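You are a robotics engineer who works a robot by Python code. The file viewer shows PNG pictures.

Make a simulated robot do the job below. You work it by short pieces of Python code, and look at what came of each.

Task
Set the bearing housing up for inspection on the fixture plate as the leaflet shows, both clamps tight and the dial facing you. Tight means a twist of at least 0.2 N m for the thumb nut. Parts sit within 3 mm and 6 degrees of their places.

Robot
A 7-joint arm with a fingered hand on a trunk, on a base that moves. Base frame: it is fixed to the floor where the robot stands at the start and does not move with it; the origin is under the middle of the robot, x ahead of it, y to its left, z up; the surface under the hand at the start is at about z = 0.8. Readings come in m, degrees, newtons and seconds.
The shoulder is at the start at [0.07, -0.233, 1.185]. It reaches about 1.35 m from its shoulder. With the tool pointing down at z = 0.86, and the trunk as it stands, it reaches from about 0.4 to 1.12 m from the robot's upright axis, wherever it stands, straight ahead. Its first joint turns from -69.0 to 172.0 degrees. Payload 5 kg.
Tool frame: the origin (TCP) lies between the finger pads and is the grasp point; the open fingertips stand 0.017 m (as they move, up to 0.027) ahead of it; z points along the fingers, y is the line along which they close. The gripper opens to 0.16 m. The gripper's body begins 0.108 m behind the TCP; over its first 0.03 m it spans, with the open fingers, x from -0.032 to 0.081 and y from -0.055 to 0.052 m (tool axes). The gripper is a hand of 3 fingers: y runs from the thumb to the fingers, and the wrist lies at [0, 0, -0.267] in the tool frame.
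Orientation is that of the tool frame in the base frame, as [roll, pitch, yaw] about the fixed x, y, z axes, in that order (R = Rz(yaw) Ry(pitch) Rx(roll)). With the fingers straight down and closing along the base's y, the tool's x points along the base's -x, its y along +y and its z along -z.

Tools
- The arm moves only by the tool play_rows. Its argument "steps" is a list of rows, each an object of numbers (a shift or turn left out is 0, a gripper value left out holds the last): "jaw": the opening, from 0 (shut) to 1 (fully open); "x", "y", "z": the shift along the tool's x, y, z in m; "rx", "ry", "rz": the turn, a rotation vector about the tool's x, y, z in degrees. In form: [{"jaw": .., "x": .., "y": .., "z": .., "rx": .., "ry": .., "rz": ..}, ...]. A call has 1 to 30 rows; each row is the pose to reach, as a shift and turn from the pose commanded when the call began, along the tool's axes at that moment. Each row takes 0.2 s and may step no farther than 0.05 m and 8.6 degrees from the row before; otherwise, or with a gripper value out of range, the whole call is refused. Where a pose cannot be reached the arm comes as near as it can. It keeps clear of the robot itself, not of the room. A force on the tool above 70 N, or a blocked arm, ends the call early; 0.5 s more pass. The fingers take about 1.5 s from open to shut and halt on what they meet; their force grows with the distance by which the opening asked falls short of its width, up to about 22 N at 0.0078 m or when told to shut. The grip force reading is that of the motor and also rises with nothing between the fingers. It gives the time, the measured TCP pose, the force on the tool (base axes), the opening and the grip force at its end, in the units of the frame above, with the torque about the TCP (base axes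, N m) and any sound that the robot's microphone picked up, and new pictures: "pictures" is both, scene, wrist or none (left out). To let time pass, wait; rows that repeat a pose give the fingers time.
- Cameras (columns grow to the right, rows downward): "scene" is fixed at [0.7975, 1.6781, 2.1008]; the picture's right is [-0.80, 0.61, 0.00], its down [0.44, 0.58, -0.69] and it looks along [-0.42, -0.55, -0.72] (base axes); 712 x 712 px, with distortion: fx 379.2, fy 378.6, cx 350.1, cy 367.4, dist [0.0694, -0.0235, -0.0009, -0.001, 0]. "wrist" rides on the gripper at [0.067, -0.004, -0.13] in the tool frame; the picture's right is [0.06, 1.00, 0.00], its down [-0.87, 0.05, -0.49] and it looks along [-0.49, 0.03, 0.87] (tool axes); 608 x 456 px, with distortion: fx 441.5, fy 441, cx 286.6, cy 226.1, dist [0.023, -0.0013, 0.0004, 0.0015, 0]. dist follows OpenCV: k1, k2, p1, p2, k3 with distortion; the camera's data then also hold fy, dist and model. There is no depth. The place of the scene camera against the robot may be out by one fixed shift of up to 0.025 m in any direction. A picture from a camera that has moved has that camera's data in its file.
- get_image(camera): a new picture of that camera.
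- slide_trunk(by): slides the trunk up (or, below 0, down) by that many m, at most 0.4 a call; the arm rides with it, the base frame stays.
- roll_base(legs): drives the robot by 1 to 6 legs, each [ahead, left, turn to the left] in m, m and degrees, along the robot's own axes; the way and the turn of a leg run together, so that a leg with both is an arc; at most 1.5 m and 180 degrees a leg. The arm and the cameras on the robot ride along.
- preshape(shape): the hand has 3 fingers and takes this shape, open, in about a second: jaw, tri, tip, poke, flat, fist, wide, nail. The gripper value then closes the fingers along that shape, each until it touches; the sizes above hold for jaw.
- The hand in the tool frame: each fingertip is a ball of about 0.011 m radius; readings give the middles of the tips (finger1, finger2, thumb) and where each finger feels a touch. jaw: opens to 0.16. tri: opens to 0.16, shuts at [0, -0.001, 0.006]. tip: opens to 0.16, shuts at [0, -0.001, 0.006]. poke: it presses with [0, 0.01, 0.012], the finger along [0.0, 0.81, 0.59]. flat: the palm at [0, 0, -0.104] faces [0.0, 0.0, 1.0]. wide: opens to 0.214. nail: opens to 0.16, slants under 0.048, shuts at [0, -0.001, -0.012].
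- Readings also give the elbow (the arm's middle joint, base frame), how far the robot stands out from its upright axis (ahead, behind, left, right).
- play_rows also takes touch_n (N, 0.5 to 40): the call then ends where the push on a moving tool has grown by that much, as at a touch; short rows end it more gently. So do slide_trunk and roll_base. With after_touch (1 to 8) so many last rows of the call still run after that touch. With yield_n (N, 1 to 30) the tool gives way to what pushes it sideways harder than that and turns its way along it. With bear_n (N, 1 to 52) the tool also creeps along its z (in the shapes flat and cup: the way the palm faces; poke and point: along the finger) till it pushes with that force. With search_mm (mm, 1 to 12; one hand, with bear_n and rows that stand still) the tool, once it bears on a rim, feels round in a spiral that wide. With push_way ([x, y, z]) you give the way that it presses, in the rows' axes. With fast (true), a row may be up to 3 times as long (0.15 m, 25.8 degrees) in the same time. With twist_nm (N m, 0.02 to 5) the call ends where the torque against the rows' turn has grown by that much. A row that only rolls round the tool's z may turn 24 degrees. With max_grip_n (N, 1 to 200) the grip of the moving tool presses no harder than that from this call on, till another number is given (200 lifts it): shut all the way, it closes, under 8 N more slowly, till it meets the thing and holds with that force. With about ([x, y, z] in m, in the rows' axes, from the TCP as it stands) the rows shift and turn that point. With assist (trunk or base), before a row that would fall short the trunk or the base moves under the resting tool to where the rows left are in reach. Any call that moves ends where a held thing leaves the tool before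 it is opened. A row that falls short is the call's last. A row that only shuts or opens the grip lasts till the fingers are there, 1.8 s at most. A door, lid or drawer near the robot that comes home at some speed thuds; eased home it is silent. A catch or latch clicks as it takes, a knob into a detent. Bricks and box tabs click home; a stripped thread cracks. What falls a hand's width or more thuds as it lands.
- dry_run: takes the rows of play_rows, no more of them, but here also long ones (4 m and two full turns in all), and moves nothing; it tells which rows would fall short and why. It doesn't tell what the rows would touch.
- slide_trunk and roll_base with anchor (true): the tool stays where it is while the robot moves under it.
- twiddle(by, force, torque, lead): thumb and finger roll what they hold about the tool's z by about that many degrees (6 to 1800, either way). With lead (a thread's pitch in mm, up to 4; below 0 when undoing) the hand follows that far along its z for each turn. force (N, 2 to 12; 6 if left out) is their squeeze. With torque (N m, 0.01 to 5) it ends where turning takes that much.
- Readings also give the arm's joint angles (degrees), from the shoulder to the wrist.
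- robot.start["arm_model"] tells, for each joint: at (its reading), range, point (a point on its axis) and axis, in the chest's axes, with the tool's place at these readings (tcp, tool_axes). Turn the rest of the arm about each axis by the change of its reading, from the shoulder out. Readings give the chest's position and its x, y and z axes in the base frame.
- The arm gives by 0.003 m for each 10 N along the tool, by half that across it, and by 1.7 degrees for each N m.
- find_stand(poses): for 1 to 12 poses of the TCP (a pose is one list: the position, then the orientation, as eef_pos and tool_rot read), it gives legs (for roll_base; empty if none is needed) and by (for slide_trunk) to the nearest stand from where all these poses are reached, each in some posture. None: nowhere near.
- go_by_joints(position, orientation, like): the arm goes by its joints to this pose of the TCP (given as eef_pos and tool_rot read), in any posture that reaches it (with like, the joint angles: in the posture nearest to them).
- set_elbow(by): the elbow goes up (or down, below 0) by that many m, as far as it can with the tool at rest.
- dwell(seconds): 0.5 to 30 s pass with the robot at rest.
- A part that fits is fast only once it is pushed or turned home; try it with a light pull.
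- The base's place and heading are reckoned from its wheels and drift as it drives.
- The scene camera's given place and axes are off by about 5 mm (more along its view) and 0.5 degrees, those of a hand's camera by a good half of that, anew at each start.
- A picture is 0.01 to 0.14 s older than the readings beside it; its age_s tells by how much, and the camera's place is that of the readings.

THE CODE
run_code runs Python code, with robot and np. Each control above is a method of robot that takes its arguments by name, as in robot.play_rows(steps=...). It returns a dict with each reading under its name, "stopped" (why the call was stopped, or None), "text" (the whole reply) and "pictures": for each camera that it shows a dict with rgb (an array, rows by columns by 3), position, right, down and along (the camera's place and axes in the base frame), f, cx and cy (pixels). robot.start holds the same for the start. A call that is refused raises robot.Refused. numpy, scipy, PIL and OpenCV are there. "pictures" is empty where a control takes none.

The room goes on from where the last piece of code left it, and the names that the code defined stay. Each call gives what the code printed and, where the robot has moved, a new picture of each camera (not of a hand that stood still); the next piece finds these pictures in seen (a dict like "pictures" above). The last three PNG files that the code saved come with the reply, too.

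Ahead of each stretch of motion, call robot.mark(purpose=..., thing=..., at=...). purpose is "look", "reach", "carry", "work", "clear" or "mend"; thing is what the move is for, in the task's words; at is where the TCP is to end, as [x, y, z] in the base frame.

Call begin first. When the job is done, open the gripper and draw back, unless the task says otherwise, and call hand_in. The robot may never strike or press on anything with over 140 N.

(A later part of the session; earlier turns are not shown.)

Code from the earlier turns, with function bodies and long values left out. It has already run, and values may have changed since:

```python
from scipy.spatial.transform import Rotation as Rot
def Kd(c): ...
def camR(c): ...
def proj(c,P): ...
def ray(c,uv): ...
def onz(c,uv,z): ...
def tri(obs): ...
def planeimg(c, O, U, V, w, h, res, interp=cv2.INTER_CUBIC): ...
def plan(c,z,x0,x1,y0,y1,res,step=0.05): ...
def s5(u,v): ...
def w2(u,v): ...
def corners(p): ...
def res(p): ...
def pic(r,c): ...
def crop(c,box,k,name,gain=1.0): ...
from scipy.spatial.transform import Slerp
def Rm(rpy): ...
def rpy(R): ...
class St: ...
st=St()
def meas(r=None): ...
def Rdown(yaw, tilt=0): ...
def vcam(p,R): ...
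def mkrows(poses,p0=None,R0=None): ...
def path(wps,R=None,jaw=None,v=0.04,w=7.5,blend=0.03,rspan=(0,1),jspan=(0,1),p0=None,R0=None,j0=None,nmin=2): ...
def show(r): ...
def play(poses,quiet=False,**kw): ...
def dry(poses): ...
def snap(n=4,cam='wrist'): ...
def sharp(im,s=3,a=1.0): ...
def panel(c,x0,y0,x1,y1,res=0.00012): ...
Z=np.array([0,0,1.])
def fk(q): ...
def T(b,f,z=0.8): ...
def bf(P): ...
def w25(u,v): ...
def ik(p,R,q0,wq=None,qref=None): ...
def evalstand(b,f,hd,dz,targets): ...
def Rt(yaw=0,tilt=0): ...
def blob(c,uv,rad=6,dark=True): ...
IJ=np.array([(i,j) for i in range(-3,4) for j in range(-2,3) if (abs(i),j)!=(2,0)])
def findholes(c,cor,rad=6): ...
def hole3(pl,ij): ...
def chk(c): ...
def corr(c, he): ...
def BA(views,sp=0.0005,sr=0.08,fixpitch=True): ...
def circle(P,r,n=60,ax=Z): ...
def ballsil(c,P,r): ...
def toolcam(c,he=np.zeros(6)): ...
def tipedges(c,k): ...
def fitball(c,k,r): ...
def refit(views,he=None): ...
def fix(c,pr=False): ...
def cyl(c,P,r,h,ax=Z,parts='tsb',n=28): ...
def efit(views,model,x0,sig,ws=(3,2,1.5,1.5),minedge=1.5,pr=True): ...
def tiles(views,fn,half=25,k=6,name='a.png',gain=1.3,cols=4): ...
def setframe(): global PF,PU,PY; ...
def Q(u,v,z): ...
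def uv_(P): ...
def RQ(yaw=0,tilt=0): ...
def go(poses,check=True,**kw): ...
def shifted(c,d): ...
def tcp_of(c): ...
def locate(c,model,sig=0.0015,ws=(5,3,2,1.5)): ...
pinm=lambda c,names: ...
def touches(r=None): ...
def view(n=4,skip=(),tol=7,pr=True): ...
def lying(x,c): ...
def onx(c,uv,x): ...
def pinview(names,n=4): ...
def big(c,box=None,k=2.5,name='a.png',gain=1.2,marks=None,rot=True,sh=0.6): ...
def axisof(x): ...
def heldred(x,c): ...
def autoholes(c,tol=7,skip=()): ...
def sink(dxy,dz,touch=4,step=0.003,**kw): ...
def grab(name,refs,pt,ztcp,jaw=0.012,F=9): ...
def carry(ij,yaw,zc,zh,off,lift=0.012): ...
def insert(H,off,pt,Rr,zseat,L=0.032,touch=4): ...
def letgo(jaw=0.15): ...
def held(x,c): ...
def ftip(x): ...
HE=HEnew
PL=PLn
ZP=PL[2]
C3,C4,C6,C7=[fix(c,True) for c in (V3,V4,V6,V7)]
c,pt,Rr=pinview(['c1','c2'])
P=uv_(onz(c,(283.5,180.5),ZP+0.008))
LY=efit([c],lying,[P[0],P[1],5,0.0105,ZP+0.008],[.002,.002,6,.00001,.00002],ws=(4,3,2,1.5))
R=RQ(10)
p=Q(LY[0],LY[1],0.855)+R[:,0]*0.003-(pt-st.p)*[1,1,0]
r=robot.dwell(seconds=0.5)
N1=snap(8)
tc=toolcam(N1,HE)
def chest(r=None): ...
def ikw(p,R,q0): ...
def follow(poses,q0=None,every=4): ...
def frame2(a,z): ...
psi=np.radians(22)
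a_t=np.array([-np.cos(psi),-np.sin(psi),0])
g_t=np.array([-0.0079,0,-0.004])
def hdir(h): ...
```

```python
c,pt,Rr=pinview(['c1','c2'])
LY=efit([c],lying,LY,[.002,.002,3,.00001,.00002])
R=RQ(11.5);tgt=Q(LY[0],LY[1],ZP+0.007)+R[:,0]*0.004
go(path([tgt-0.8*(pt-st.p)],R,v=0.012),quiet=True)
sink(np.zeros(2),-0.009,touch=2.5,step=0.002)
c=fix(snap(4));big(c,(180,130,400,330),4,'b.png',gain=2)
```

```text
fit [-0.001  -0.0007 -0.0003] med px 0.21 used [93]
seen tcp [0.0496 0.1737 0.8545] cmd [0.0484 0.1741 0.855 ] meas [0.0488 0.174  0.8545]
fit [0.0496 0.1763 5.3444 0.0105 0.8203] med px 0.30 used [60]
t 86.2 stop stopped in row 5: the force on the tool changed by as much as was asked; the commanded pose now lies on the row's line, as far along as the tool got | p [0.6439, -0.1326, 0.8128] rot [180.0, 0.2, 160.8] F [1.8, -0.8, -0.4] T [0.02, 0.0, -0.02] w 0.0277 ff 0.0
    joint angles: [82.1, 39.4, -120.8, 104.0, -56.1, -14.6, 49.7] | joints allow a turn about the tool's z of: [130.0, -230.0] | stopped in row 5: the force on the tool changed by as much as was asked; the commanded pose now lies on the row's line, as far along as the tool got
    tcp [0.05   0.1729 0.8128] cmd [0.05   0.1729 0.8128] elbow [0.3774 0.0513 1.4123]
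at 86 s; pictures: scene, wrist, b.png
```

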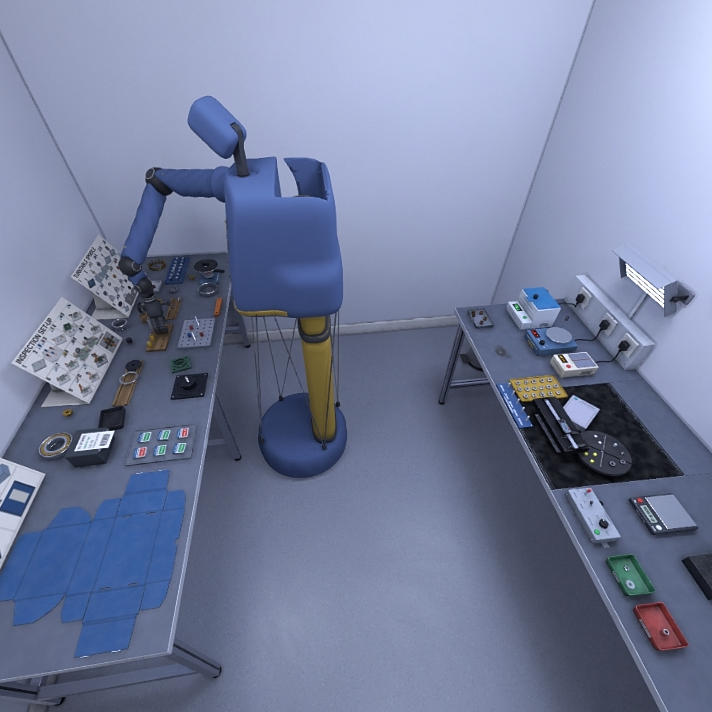

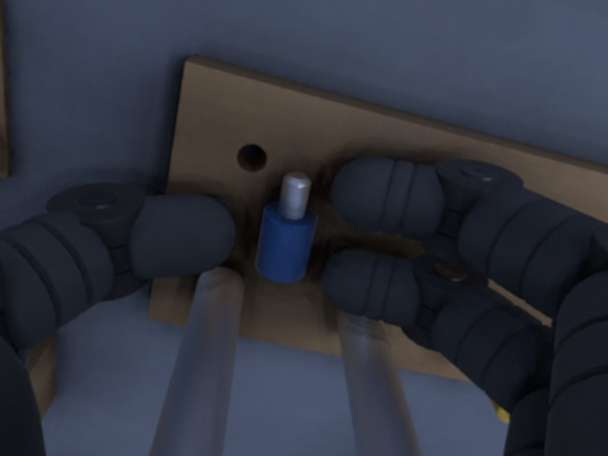

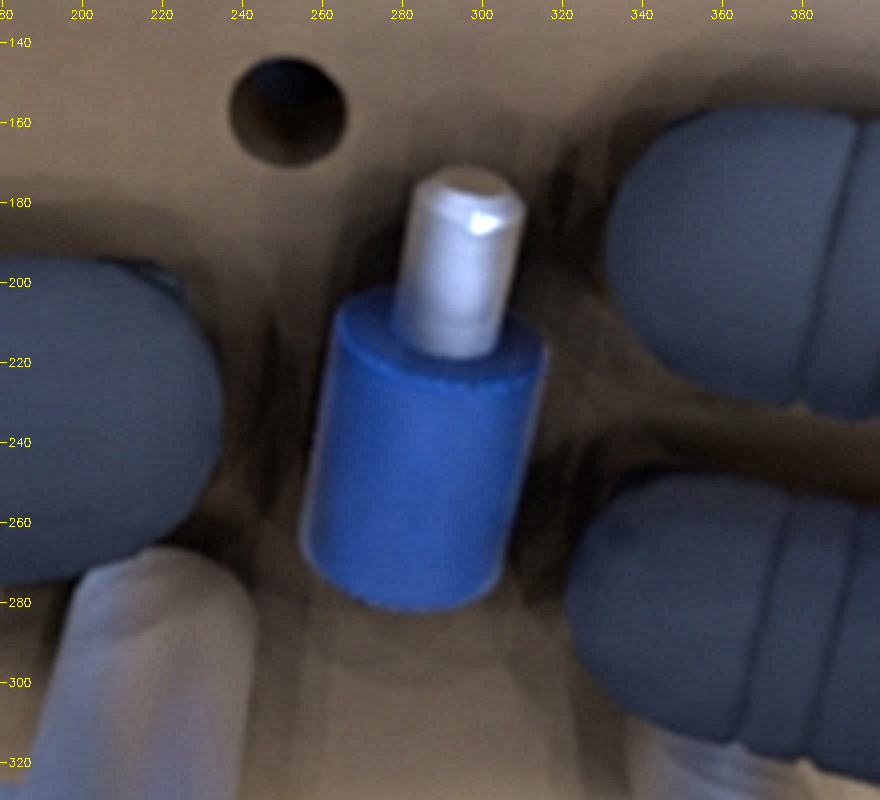

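```python
p=st.p.copy();R=st.R
go([(p,R),(p,R),(p,R,0.0),(p,R,0.0),(p,R,0.0)],bear_n=3,max_grip_n=5);print(st.r['fingertips'])
c=fix(snap(4));big(c,(180,130,400,330),4,'b.png',gain=2)
p=st.p.copy();R=st.R
go([(p+Z*0.003,R),(p+Z*0.009,R),(p+Z*0.009,R),(p+Z*0.009,R)]);print(st.r['fingertips'])
c=fix(snap(4));big(c,(180,130,400,330),4,'a.png',gain=2)
```

```text
t 87.7 stop None | p [0.6442, -0.1321, 0.8123] rot [180.0, 0.3, 160.8] F [-0.4, -0.3, 3.0] T [0.02, -0.01, -0.01] w 0.0113 ff 4.6
    mean force: [-0.01, 0.09, 2.03] | touch: [[0.0164, 0.0092, -0.0054], [-0.0139, 0.0082, -0.0071], [-0.0008, -0.0116, -0.0089]] | joint angles: [82.0, 39.4, -120.7, 104.0, -56.0, -14.6, 49.7] | joints allow a turn about the tool's z of: [130.0, -230.0]
    tcp [0.0495 0.1729 0.8123] cmd [0.0495 0.1729 0.8123] elbow [0.3774 0.0513 1.4123]
[[0.0149, 0.0131, -0.0119], [-0.0143, 0.0151, -0.0115], [0.0001, -0.0204, -0.0129]]
t 88.6 stop None | p [0.6442, -0.1327, 0.8203] rot [180.0, 0.3, 160.6] F [-0.3, 0.2, -0.4] T [-0.01, 0.0, -0.01] w 0.0099 ff 4.7
    mean force: [0.23, -0.23, 0.41] | touch: [[0.0157, 0.0055, -0.0105], [-0.0143, 0.0054, -0.0094], [-0.0008, -0.0092, -0.012]] | joint angles: [82.5, 39.6, -120.5, 104.6, -56.6, -14.5, 50.1] | joints allow a turn about the tool's z of: [130.0, -230.0]
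    tcp [0.05   0.1733 0.8203] cmd [0.0495 0.1729 0.8213] elbow [0.3771 0.0511 1.4164]
[[0.0149, 0.014, -0.0121], [-0.0147, 0.0143, -0.0114], [-0.0007, -0.0179, -0.0139]]
at 89 s; pictures: scene, wrist, b.png, a.png
```

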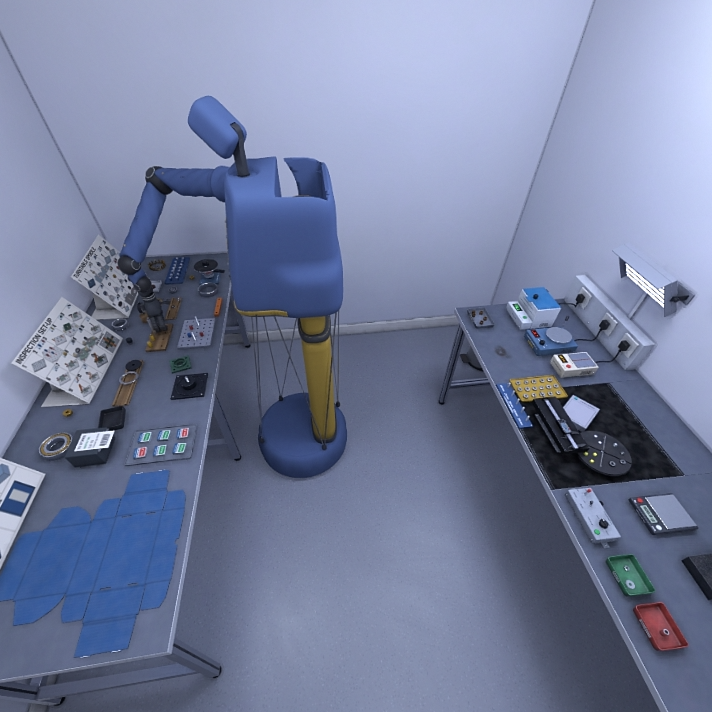

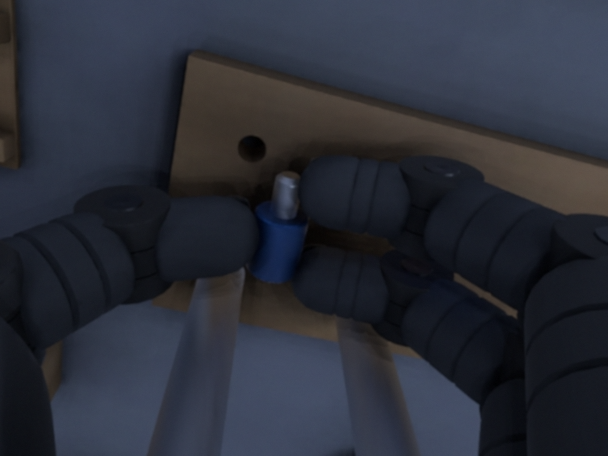

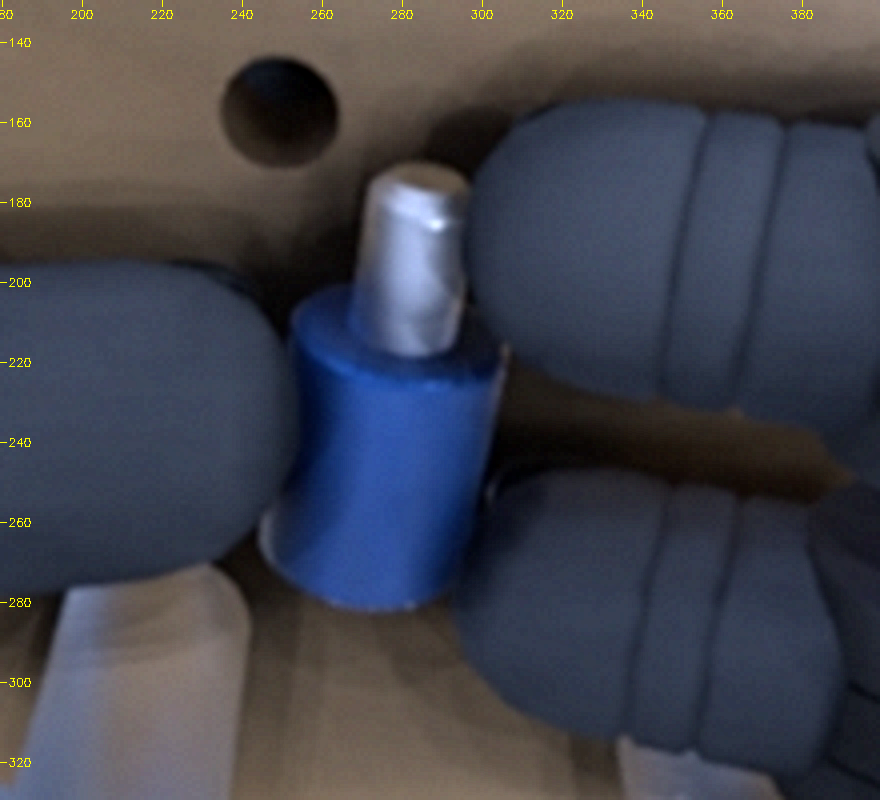

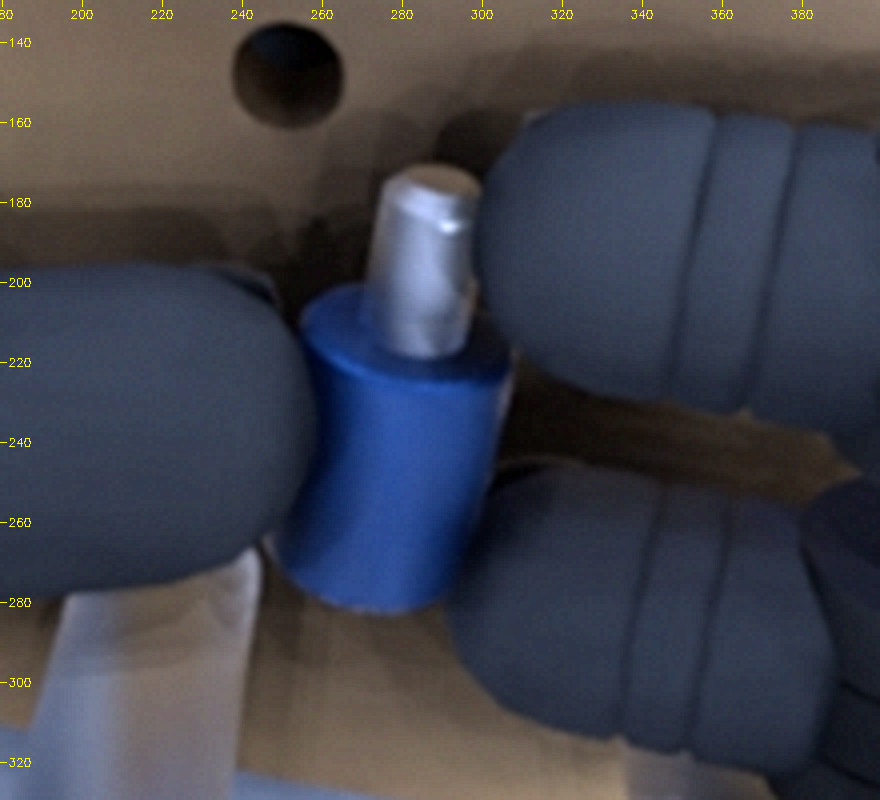

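```python
R=RQ(84);p2=Q(0.21,0.045,0.808)
robot.mark(purpose='mend',thing='dropped blue rest pin',at=p2.tolist())
go(path([Q(0.055,0.125,0.865),Q(0.21,0.045,0.865),p2],R,rspan=(0.25,0.88),blend=0.035,v=0.03));print(st.r['fingertips'])
sink(np.zeros(2),-0.011,touch=2,step=0.002);ZT=meas()[0][2];print('table by nails',ZT)
go([(st.p,st.R,0.17)],quiet=True,max_grip_n=12)
go([(st.p+Z*0.004,st.R),(st.p+Z*0.016,st.R),(st.p+Z*0.03,st.R)],quiet=True)
R=RQ(-80);p3=Q(0.205,0.045,0.838)
go(path([p3],R,w=8.3));print(st.r['fingertips'])
c=fix(snap(6));pt,Rr=tcp_of(c);big(c,(150,60,450,330),3.5,'a.png',gain=1.6)
```

```text
t 92.9 stop None | p [0.4543, -0.207, 0.807] rot [179.6, -0.3, -126.6] F [0.8, 0.5, -0.7] T [-0.02, -0.02, -0.01] w 0.0099 ff 5.3
    touch: [[0.016, 0.005, -0.0104], [-0.0144, 0.005, -0.0107], [-0.0012, -0.0085, -0.0113]] | joint angles: [80.4, 59.7, -123.6, 114.2, -52.9, -20.6, -35.7] | joints allow a turn about the tool's z of: [210.0, -140.0]
    tcp [0.2106 0.0476 0.807 ] cmd [0.21  0.045 0.808] elbow [ 0.5178 -0.0905  1.4251]
[[0.0149, 0.014, -0.0121], [-0.0147, 0.0143, -0.0114], [-0.0007, -0.0179, -0.0139]]
t 94.9 stop stopped in row 6: the force on the tool changed by as much as was asked; the commanded pose now lies on the row's line, as far along as the tool got | p [0.4514, -0.2063, 0.798] rot [179.5, -0.3, -126.6] F [0.4, 0.9, 2.6] T [0.01, -0.02, -0.01] w 0.01 ff 4.9
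    touch: [[0.0153, 0.0049, -0.0097], [-0.0147, 0.007, -0.0077], [-0.0008, -0.0086, -0.0116]] | joint angles: [80.0, 59.2, -124.5, 113.6, -51.6, -20.8, -36.0] | joints allow a turn about the tool's z of: [210.0, -140.0] | stopped in row 6: the force on the tool changed by as much as was asked; the commanded pose now lies on the row's line, as far along as the tool got
    tcp [0.2114 0.0447 0.798 ] cmd [0.2114 0.0447 0.798 ] elbow [ 0.5124 -0.087   1.4223]
table by nails 0.798
t 102.2 stop None | p [0.4549, -0.2007, 0.8379] rot [179.8, -0.2, 69.1] F [-0.2, 0.6, -0.1] T [0.04, 0.0, 0.02] w 0.0271 ff 0.2
    joint angles: [73.0, 63.5, -109.8, 117.2, -61.0, -22.4, 128.6] | joints allow a turn about the tool's z of: [40.0, -300.0]
    tcp [0.2048 0.0449 0.8379] cmd [0.205 0.045 0.838] elbow [ 0.5355 -0.1207  1.4004]
[[0.0151, 0.024, -0.0122], [-0.015, 0.0239, -0.0117], [0.0002, -0.0259, -0.0129]]
at 102 s; pictures: scene, wrist, a.png
```

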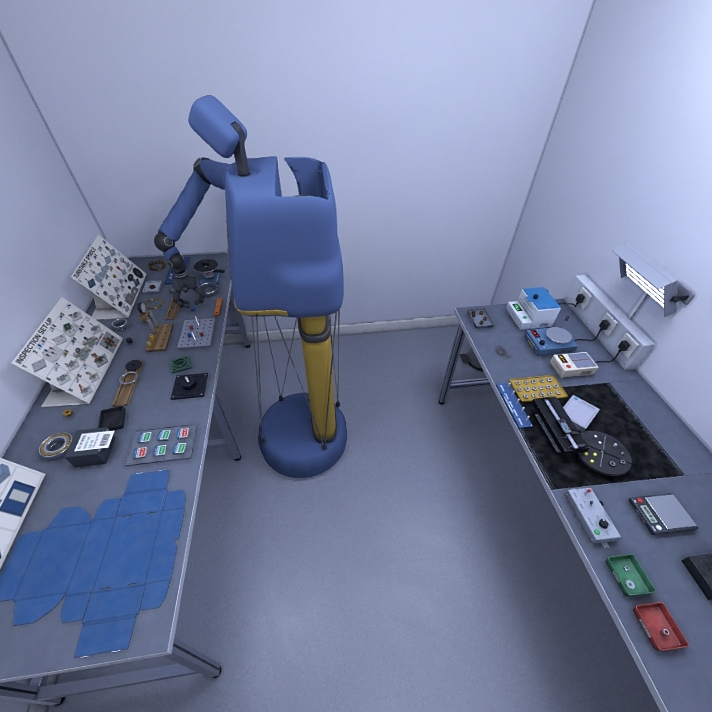

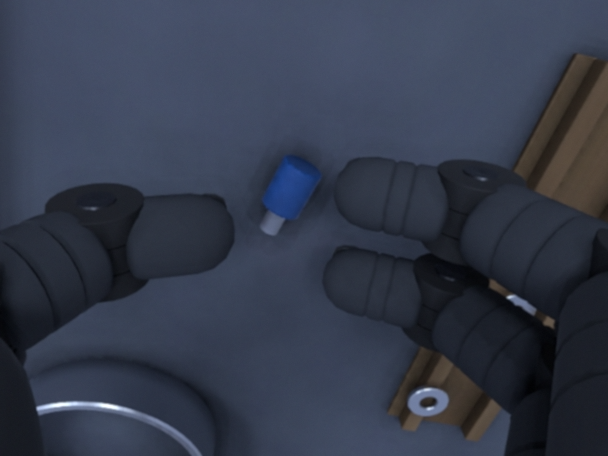

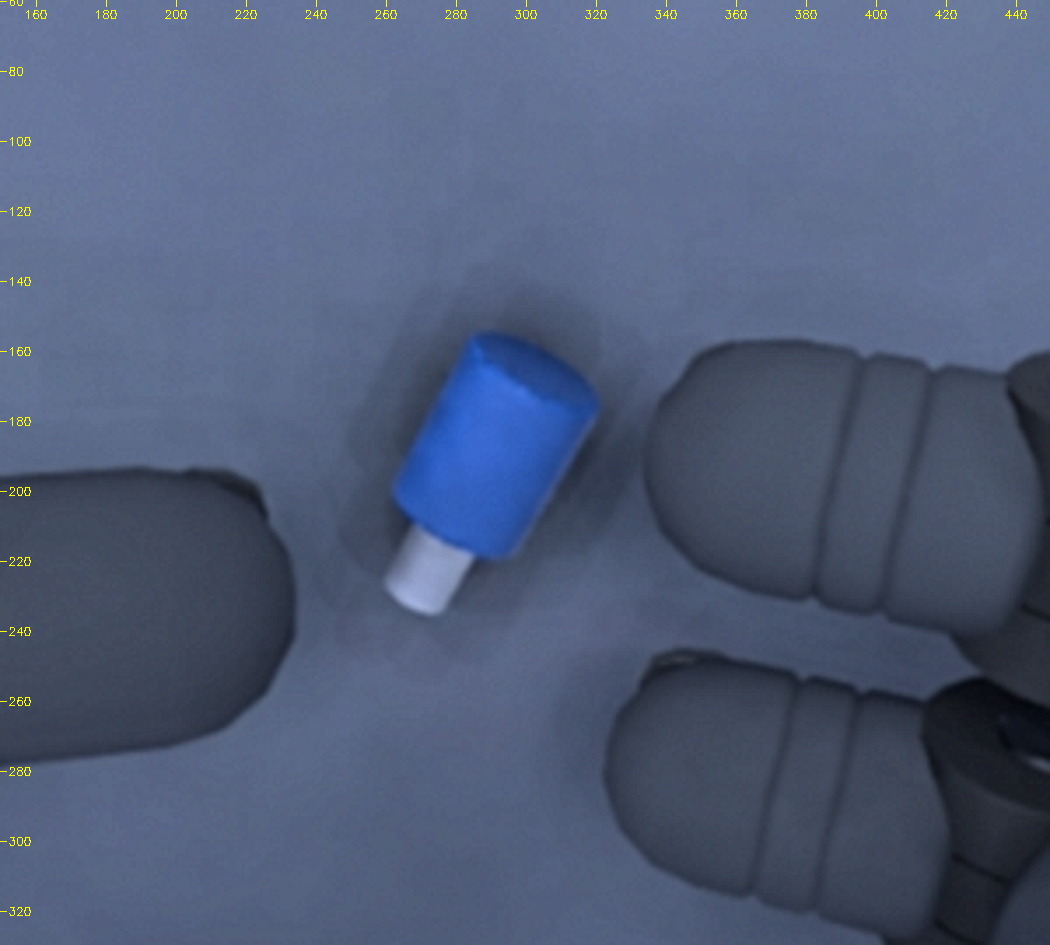

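```python
def pin_t(x,c,parts='all'):
    # x: middle of the body in the tool frame, twist psi, pitch (spigot toward +z)
    ps,pi_=np.radians(x[3:5]);a=np.array([-np.cos(ps)*np.cos(pi_),-np.sin(ps)*np.cos(pi_),np.sin(pi_)])
    hd=x[:3]-a*0.01
    return cyl(c,hd,0.0079,0.02,ax=-a,parts='tsb')+cyl(c,hd+a*0.023,0.0039,0.0065,ax=-a,parts='sb')
ZT=0.7975
tc=toolcam(c,HE);zz=pt[2]-(ZT+0.008);v=ray(tc,(291,187));P=tc['position']+v*(zz-tc['position'][2])/v[2]
xp=efit([tc],pin_t,np.r_[P,25,0],[.002,.002,.00001,5,.001],ws=(4,3,2,1.5))
big(tc,(240,130,350,250),6,'b.png',gain=1.6,marks=pin_t(xp,tc))
ps=np.radians(xp[3]);aw=st.R@np.array([-np.cos(ps),-np.sin(ps),0]);gw=st.p+st.R@xp[:3]-aw*0.001
psi=np.radians(24.8);a_t=np.array([-np.cos(psi),-np.sin(psi),0]);g_t=np.array([-0.0079,0.0002,0])
R=frame2(aw*[1,1,0],-Z)@frame2(a_t,[0,0,1]).T;p=gw-R@g_t;p[2]=ZT+0.006
go(path([p],R,v=0.012),quiet=True)
sink(np.zeros(2),-0.008,touch=2.5,step=0.002)
c=fix(snap(4));tc=toolcam(c,HE)
xp2=efit([tc],pin_t,np.r_[g_t[:2]+a_t[:2]*0.001,-0.0078,24.8,0],[.002,.002,.00001,3,.001],ws=(5,3,2,1.5))
big(tc,(200,170,400,340),4.5,'a.png',gain=1.8,marks=pin_t(xp2,tc))
```

```text
fit [-0.0049  0.0041  0.0334 23.4287 -0.    ] med px 0.27 used [79]
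t 104.7 stop stopped in row 4: the force on the tool changed by as much as was asked; the commanded pose now lies on the row's line, as far along as the tool got | p [0.4607, -0.1973, 0.7988] rot [179.8, 0.2, 70.7] F [-0.1, -0.1, 0.3] T [0.02, 0.02, 0.01] w 0.0271 ff 0.0
    joint angles: [69.5, 61.2, -109.9, 113.7, -57.8, -24.0, 125.3] | joints allow a turn about the tool's z of: [50.0, -300.0] | stopped in row 4: the force on the tool changed by as much as was asked; the commanded pose now lies on the row's line, as far along as the tool got
    tcp [0.199  0.0482 0.7988] cmd [0.199  0.0482 0.7988] elbow [ 0.5252 -0.1136  1.3798]
fit [-0.0083 -0.0004 -0.0078 24.3282 -0.    ] med px 0.44 used [80]
at 105 s; pictures: scene, wrist, b.png, a.png
```

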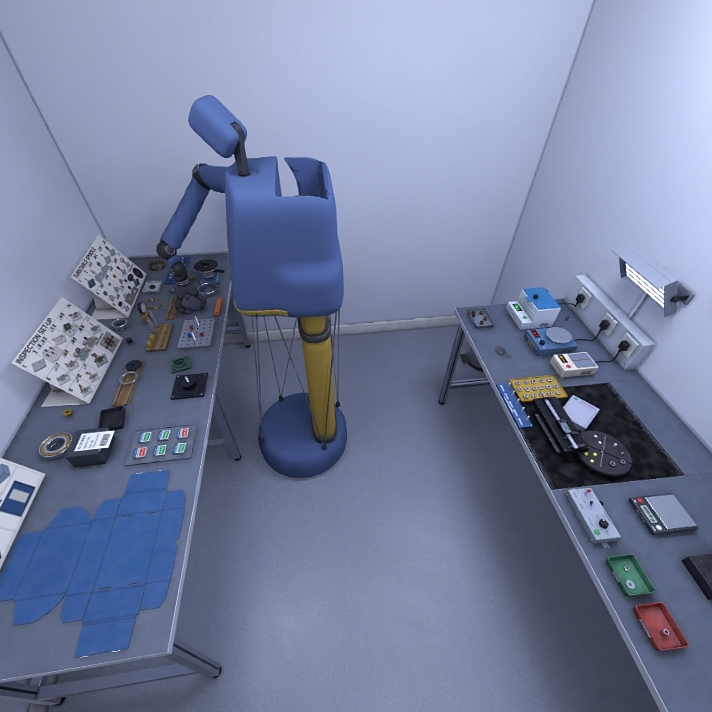

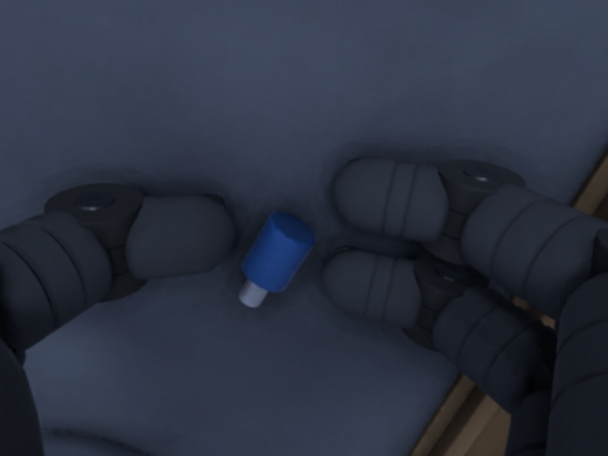

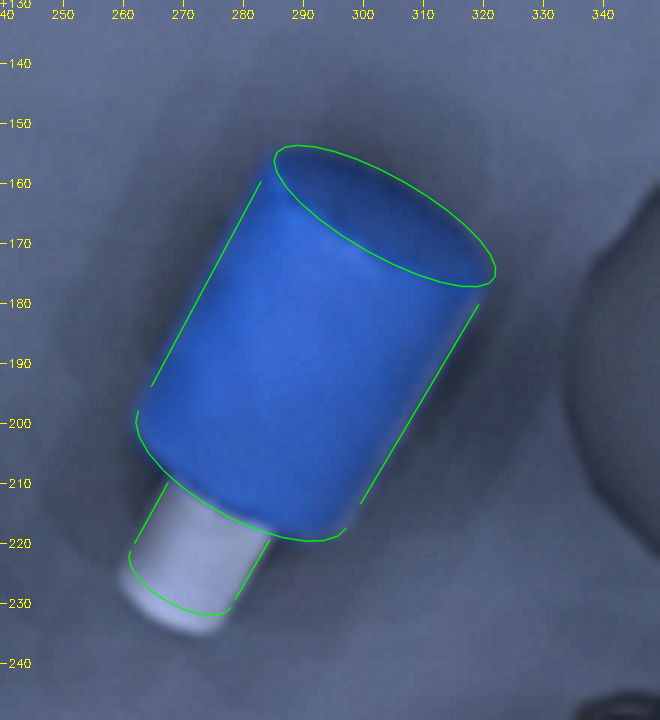

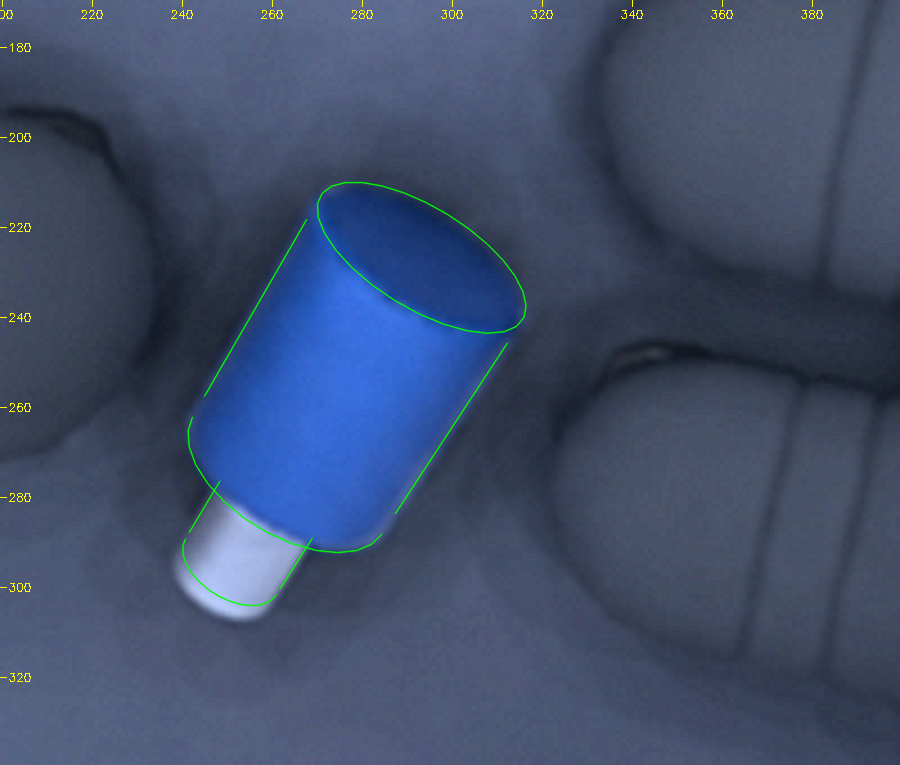

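```python
def pin_t(x,c):
    ps,pi_=np.radians(x[3:5]);a=np.array([-np.cos(ps)*np.cos(pi_),-np.sin(ps)*np.cos(pi_),np.sin(pi_)])
    hd=x[:3]-a*0.01
    return cyl(c,hd,0.0078,0.02,ax=-a,parts='tb')+cyl(c,hd+a*0.0245,0.0039,0.0063,ax=-a,parts='sb')
xp2=efit([tc],pin_t,xp2,[.002,.002,.00001,3,.001])
p=st.p.copy();R=st.R
go([(p,R),(p,R),(p,R,0.015),(p,R,0.015),(p,R,0.015),(p,R,0.015)],bear_n=3,max_grip_n=7);print(st.r['fingertips'])
c=fix(snap(6));tc=toolcam(c,HE);xp3=efit([tc],pin_t,xp2,[.002,.002,.00001,3,.001],ws=(4,3,2,1.5))
big(tc,(200,170,400,340),4,'b.png',gain=1.8,marks=pin_t(xp3,tc))
p=st.p.copy();R=st.R
go([(p+Z*0.003,R),(p+Z*0.009,R)]+[(p+Z*0.009,R)]*5);print(st.r['fingertips'])
c=fix(snap(6));tc=toolcam(c,HE);xp4=efit([tc],pin_t,xp3,[.002,.002,.001,3,3])
big(tc,(200,170,400,340),4,'a.png',gain=1.8,marks=pin_t(xp3,tc))
```

```text
fit [-0.0083 -0.0004 -0.0078 24.0849 -0.    ] med px 0.20 used [71]
t 106.4 stop None | p [0.4607, -0.1976, 0.7989] rot [179.7, 0.2, 70.7] F [0.5, -0.2, 2.3] T [-0.03, 0.01, 0.0] w 0.0069 ff 3.8
    mean force: [-0.08, 0.18, 2.7] | touch: [-, [-0.0128, 0.0096, -0.0054], [-0.003, -0.013, -0.0067]] | joint angles: [69.5, 61.2, -109.9, 113.6, -57.8, -24.0, 125.2] | joints allow a turn about the tool's z of: [50.0, -300.0]
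    tcp [0.1992 0.0483 0.7989] cmd [0.1992 0.0483 0.7989] elbow [ 0.5252 -0.1136  1.3798]
[[0.015, 0.0092, -0.0115], [-0.0156, 0.0135, -0.0111], [-0.0002, -0.018, -0.0129]]
fit [-0.0086 -0.0009 -0.0078 23.1064 -0.    ] med px 0.36 used [55]
t 107.9 stop None | p [0.4586, -0.1983, 0.8066] rot [179.7, 0.2, 70.7] F [-0.6, -0.9, -0.5] T [-0.02, 0.02, -0.04] w 0.0049 ff 7.0
    mean force: [-0.1, -0.27, -0.1] | touch: [-, [-0.0108, 0.0064, -0.0109], [-0.0045, -0.0077, -0.0107]] | joint angles: [70.0, 61.6, -109.5, 114.4, -58.7, -23.9, 125.7] | joints allow a turn about the tool's z of: [50.0, -300.0]
    tcp [0.2009 0.0469 0.8066] cmd [0.1992 0.0483 0.8079] elbow [ 0.5296 -0.1137  1.3813]
[[0.0154, 0.0084, -0.0133], [-0.0143, 0.0144, -0.0123], [0.0005, -0.0164, -0.0136]]
fit [-0.0106 -0.0003 -0.005  24.2196 -0.6498] med px 0.16 used [54]
at 108 s; pictures: scene, wrist, b.png, a.png
```

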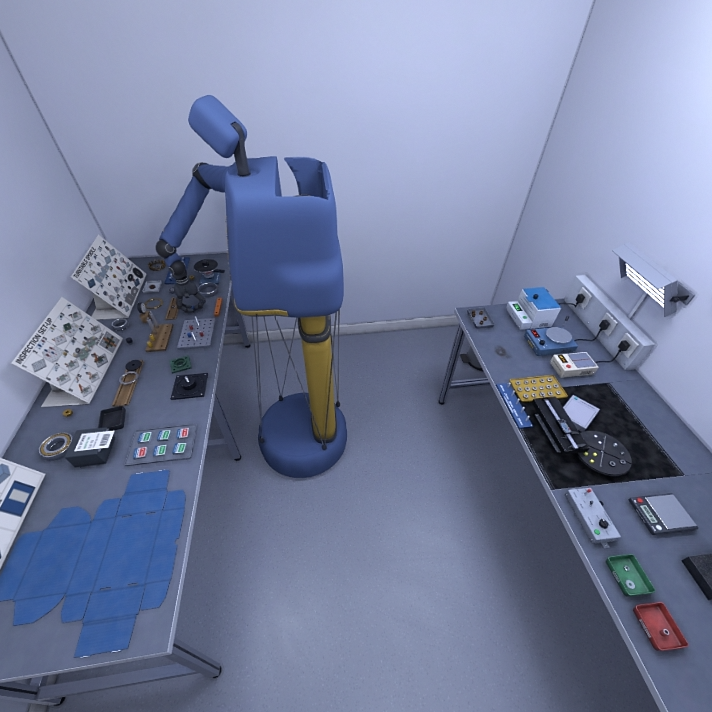

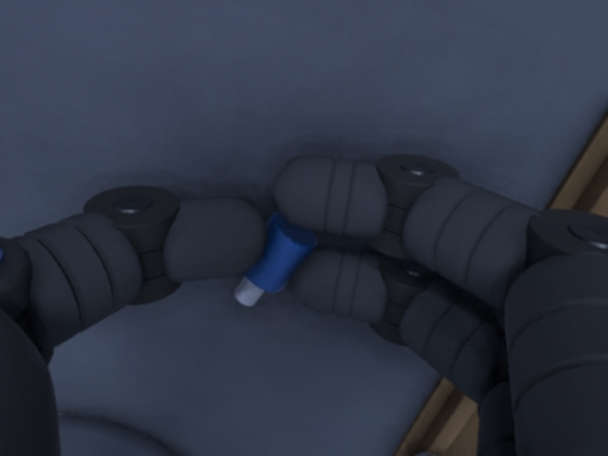

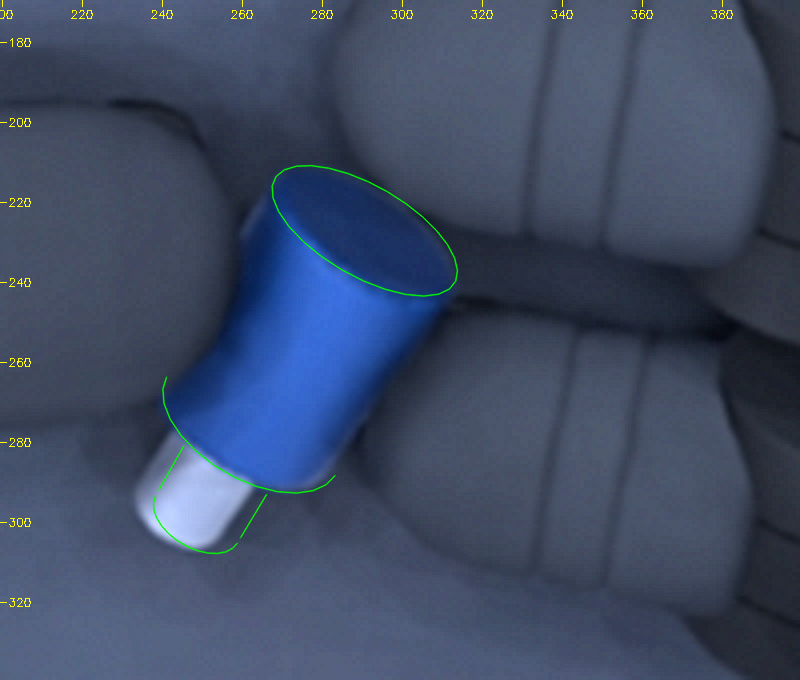

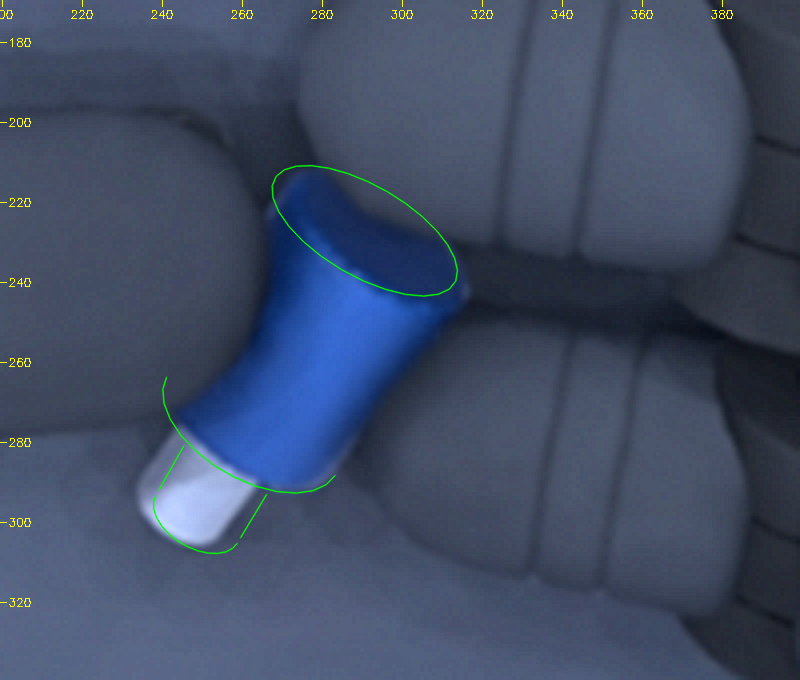

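```python
xp4=efit([tc],pin_t,[-0.0088,-0.0004,-0.0075,29,0],[.001,.001,.0006,3,2],ws=(3,2,1.5,1.5))
big(tc,(220,190,340,320),6,'a.png',gain=1.8,marks=pin_t(xp4,tc))
for uv in [(100,216),(415,0)]: print('table edge',uv_(onz(C3,uv,ZT)))
def pinaxis(x):
    ps,pi_=np.radians(x[3:5]);return np.array([-np.cos(ps)*np.cos(pi_),-np.sin(ps)*np.cos(pi_),np.sin(pi_)])
a_t=pinaxis(xp4);tip_t=xp4[:3]+a_t*0.022
Rf=frame2(-Z,hdir(45))@frame2(a_t,[0,0,1]).T
HE1=hole3(PL,(1,-2));pf=HE1+Z*0.02-Rf@tip_t
ps=path([Q(0.18,0.03,0.90),np.r_[pf[:2],0.915],pf],Rf,rspan=(0.2,0.85),blend=0.04,v=0.03,w=7)
print(len(ps));q=follow(ps,every=3)
HP=np.array([[0,0,-0.267],[-0.035,-0.055,-0.108],[-0.035,0.055,-0.108],[0,-0.075,-0.054],[0,-0.045,-0.018]])
for p_,R_,_ in ps[::2]:print(np.round(np.array([uv_(p_+R_@h) for h in HP]).ravel(),3))
dry(ps)
```

```text
fit [-0.0095 -0.0003 -0.0067 29.8874 -0.3692] med px 0.26 used [69]
table edge [ 0.3077 -0.1307  0.7975]
table edge [-0.1532 -0.1245  0.7975]
23
0 [  70.   62. -109.  114.  -59.  -23.  126.] err 0.0 [ 0.5306 -0.1133  1.382 ]
3 [  73.   63. -109.  119.  -63.  -23.  129.] err 0.0 [ 0.5368 -0.1176  1.3979]
6 [  72.   72. -107.  125.  -50.  -21.  123.] err 0.0 [ 0.58   -0.1973  1.4198]
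9 [  64.   82. -109.  128.  -23.  -16.  111.] err 0.0 [ 0.609  -0.2879  1.4326]
12 [  54.   83. -114.  127.    8.   -5.  101.] err 0.0 [ 0.6126 -0.3142  1.4214]
15 [  42.   77. -118.  123.   36.    8.   97.] err 0.0 [ 0.5977 -0.2939  1.3627]
18 [  29.   65. -116.  113.   61.   21.  101.] err 0.0 [ 0.554  -0.2752  1.2545]
21 [  27.   62. -116.  109.   63.   22.  102.] err 0.0 [ 0.5361 -0.2708  1.2231]
22 [  26.   61. -116.  108.   63.   22.  102.] err 0.0 [ 0.5337 -0.2704  1.219 ]
[ 0.197  0.046  1.08   0.243 -0.     0.921  0.221  0.107  0.922  0.213 -0.027  0.867  0.207  0.003  0.831]
[ 0.192  0.041  1.105  0.238 -0.005  0.946  0.216  0.103  0.946  0.208 -0.032  0.892  0.202 -0.002  0.856]
[ 0.186  0.035  1.132  0.232 -0.011  0.973  0.21   0.097  0.974  0.202 -0.037  0.919  0.196 -0.007  0.883]
[ 0.223 -0.005  1.15   0.236 -0.034  0.981  0.222  0.074  0.997  0.195 -0.052  0.931  0.185 -0.018  0.9  ]
[ 0.248 -0.052  1.142  0.227 -0.06   0.972  0.223  0.046  1.003  0.176 -0.07   0.929  0.162 -0.032  0.905]
[ 0.263 -0.098  1.113  0.21  -0.084  0.95   0.218  0.017  0.994  0.151 -0.087  0.918  0.135 -0.046  0.901]
[ 0.269 -0.142  1.072  0.187 -0.106  0.926  0.209 -0.012  0.978  0.123 -0.103  0.905  0.107 -0.06   0.897]
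[ 0.264 -0.182  1.023  0.158 -0.125  0.901  0.196 -0.039  0.958  0.092 -0.116  0.894  0.077 -0.072  0.894]
[ 0.248 -0.216  0.969  0.124 -0.14   0.877  0.177 -0.063  0.935  0.058 -0.128  0.884  0.047 -0.083  0.892]
[ 0.221 -0.242  0.903  0.087 -0.151  0.847  0.154 -0.083  0.901  0.024 -0.137  0.867  0.017 -0.093  0.883]
[ 0.211 -0.247  0.878  0.077 -0.156  0.821  0.145 -0.089  0.876  0.014 -0.142  0.842  0.007 -0.099  0.857]
[ 0.211 -0.247  0.861  0.077 -0.156  0.804  0.145 -0.089  0.859  0.014 -0.142  0.825  0.007 -0.099  0.84 ]
every row is in reach
fingertips at the last pose, as now bent (base frame): [[0.445, 0.006, 0.879], [0.451, -0.013, 0.856], [0.44, 0.019, 0.854]]
at 108 s; pictures: scene, wrist, a.png
```

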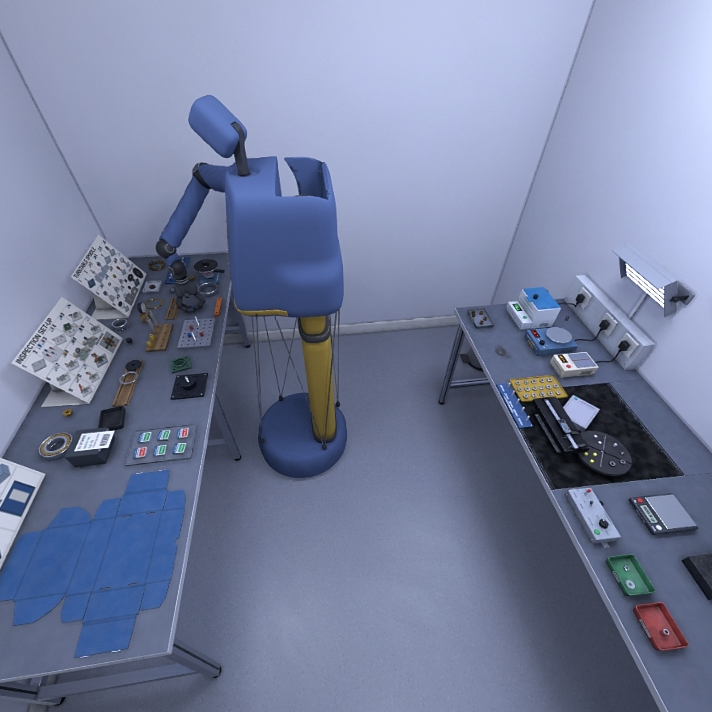

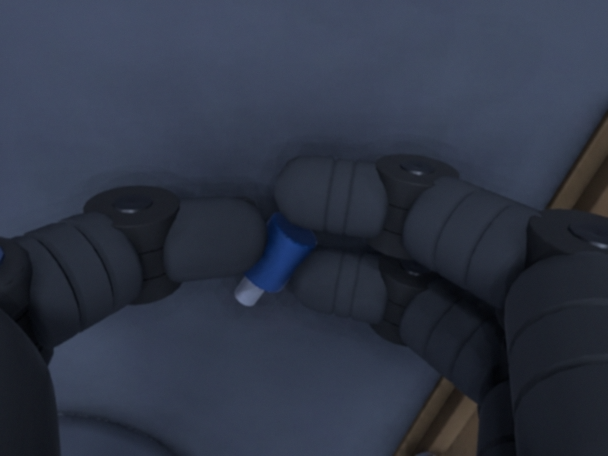

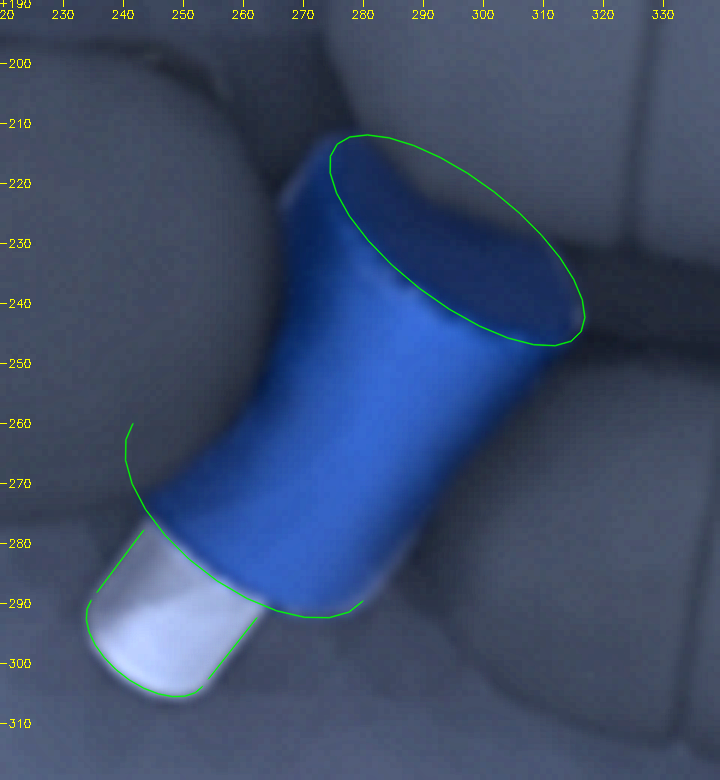

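```python
al=np.radians(10);hd=hdir(45)
Rf=frame2(-Z*np.cos(al)-hd*np.sin(al),hd*np.cos(al)-Z*np.sin(al))@frame2(a_t,[0,0,1]).T
pf=HE1+Z*0.016-Rf@tip_t
ps=path([Q(0.18,0.03,0.895),np.r_[pf[:2],0.905],pf],Rf,rspan=(0.2,0.85),blend=0.04,v=0.03,w=6.5)
robot.mark(purpose='mend',thing='dropped blue rest pin',at=pf.tolist())
go(ps);print(st.r['fingertips'])
c,pt,Rr=view(8,tol=9)
tc=toolcam(c,HE);xp5=efit([tc],pin_t,xp4,[.001,.001,.0006,3,2],ws=(3,2,1.5,1.5))
big(tc,(220,190,340,320),6,'b.png',gain=1.5,marks=pin_t(xp4,tc))
big(c,(0,150,608,456),2.4,gain=1.3,marks=[h[1] for h in c['holes']]+[circle(hole3(PL,ij),0.004) for ij in IJ])
```

```text
t 112.6 stop None | p [0.4621, 0.009, 0.8571] rot [108.9, -58.9, 88.2] F [0.4, -0.4, -1.1] T [0.0, -0.01, -0.01] w 0.0039 ff 6.9
    touch: [-, [-0.0104, 0.0055, -0.0118], [-0.0048, -0.0079, -0.0113]] | joint angles: [29.9, 64.9, -116.5, 114.3, 53.7, 12.4, 98.6] | joints allow a turn about the tool's z of: [70.0, -270.0]
    tcp [ 0.0207 -0.0556  0.8571] cmd [ 0.0185 -0.0548  0.8571] elbow [ 0.5475 -0.2699  1.2538]
[[0.015, 0.0074, -0.0128], [-0.0158, 0.0129, -0.0124], [0.0001, -0.0157, -0.0131]]
12 holes
pose fix [-0.6866  2.1113 -0.0706  0.1481 -0.281  -0.0855] res px 0.0803456005944929
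seen tcp [ 0.0212 -0.0561  0.8558] tilt [ 0.1436  0.0098 -0.0792] cmd [ 0.0185 -0.0548  0.8571] meas [ 0.0207 -0.0556  0.8571]
fit [-0.0103 -0.001  -0.0042 29.9603 -2.6008] med px 0.20 used [61]
at 113 s; pictures: scene, wrist, b.png, a.png
```

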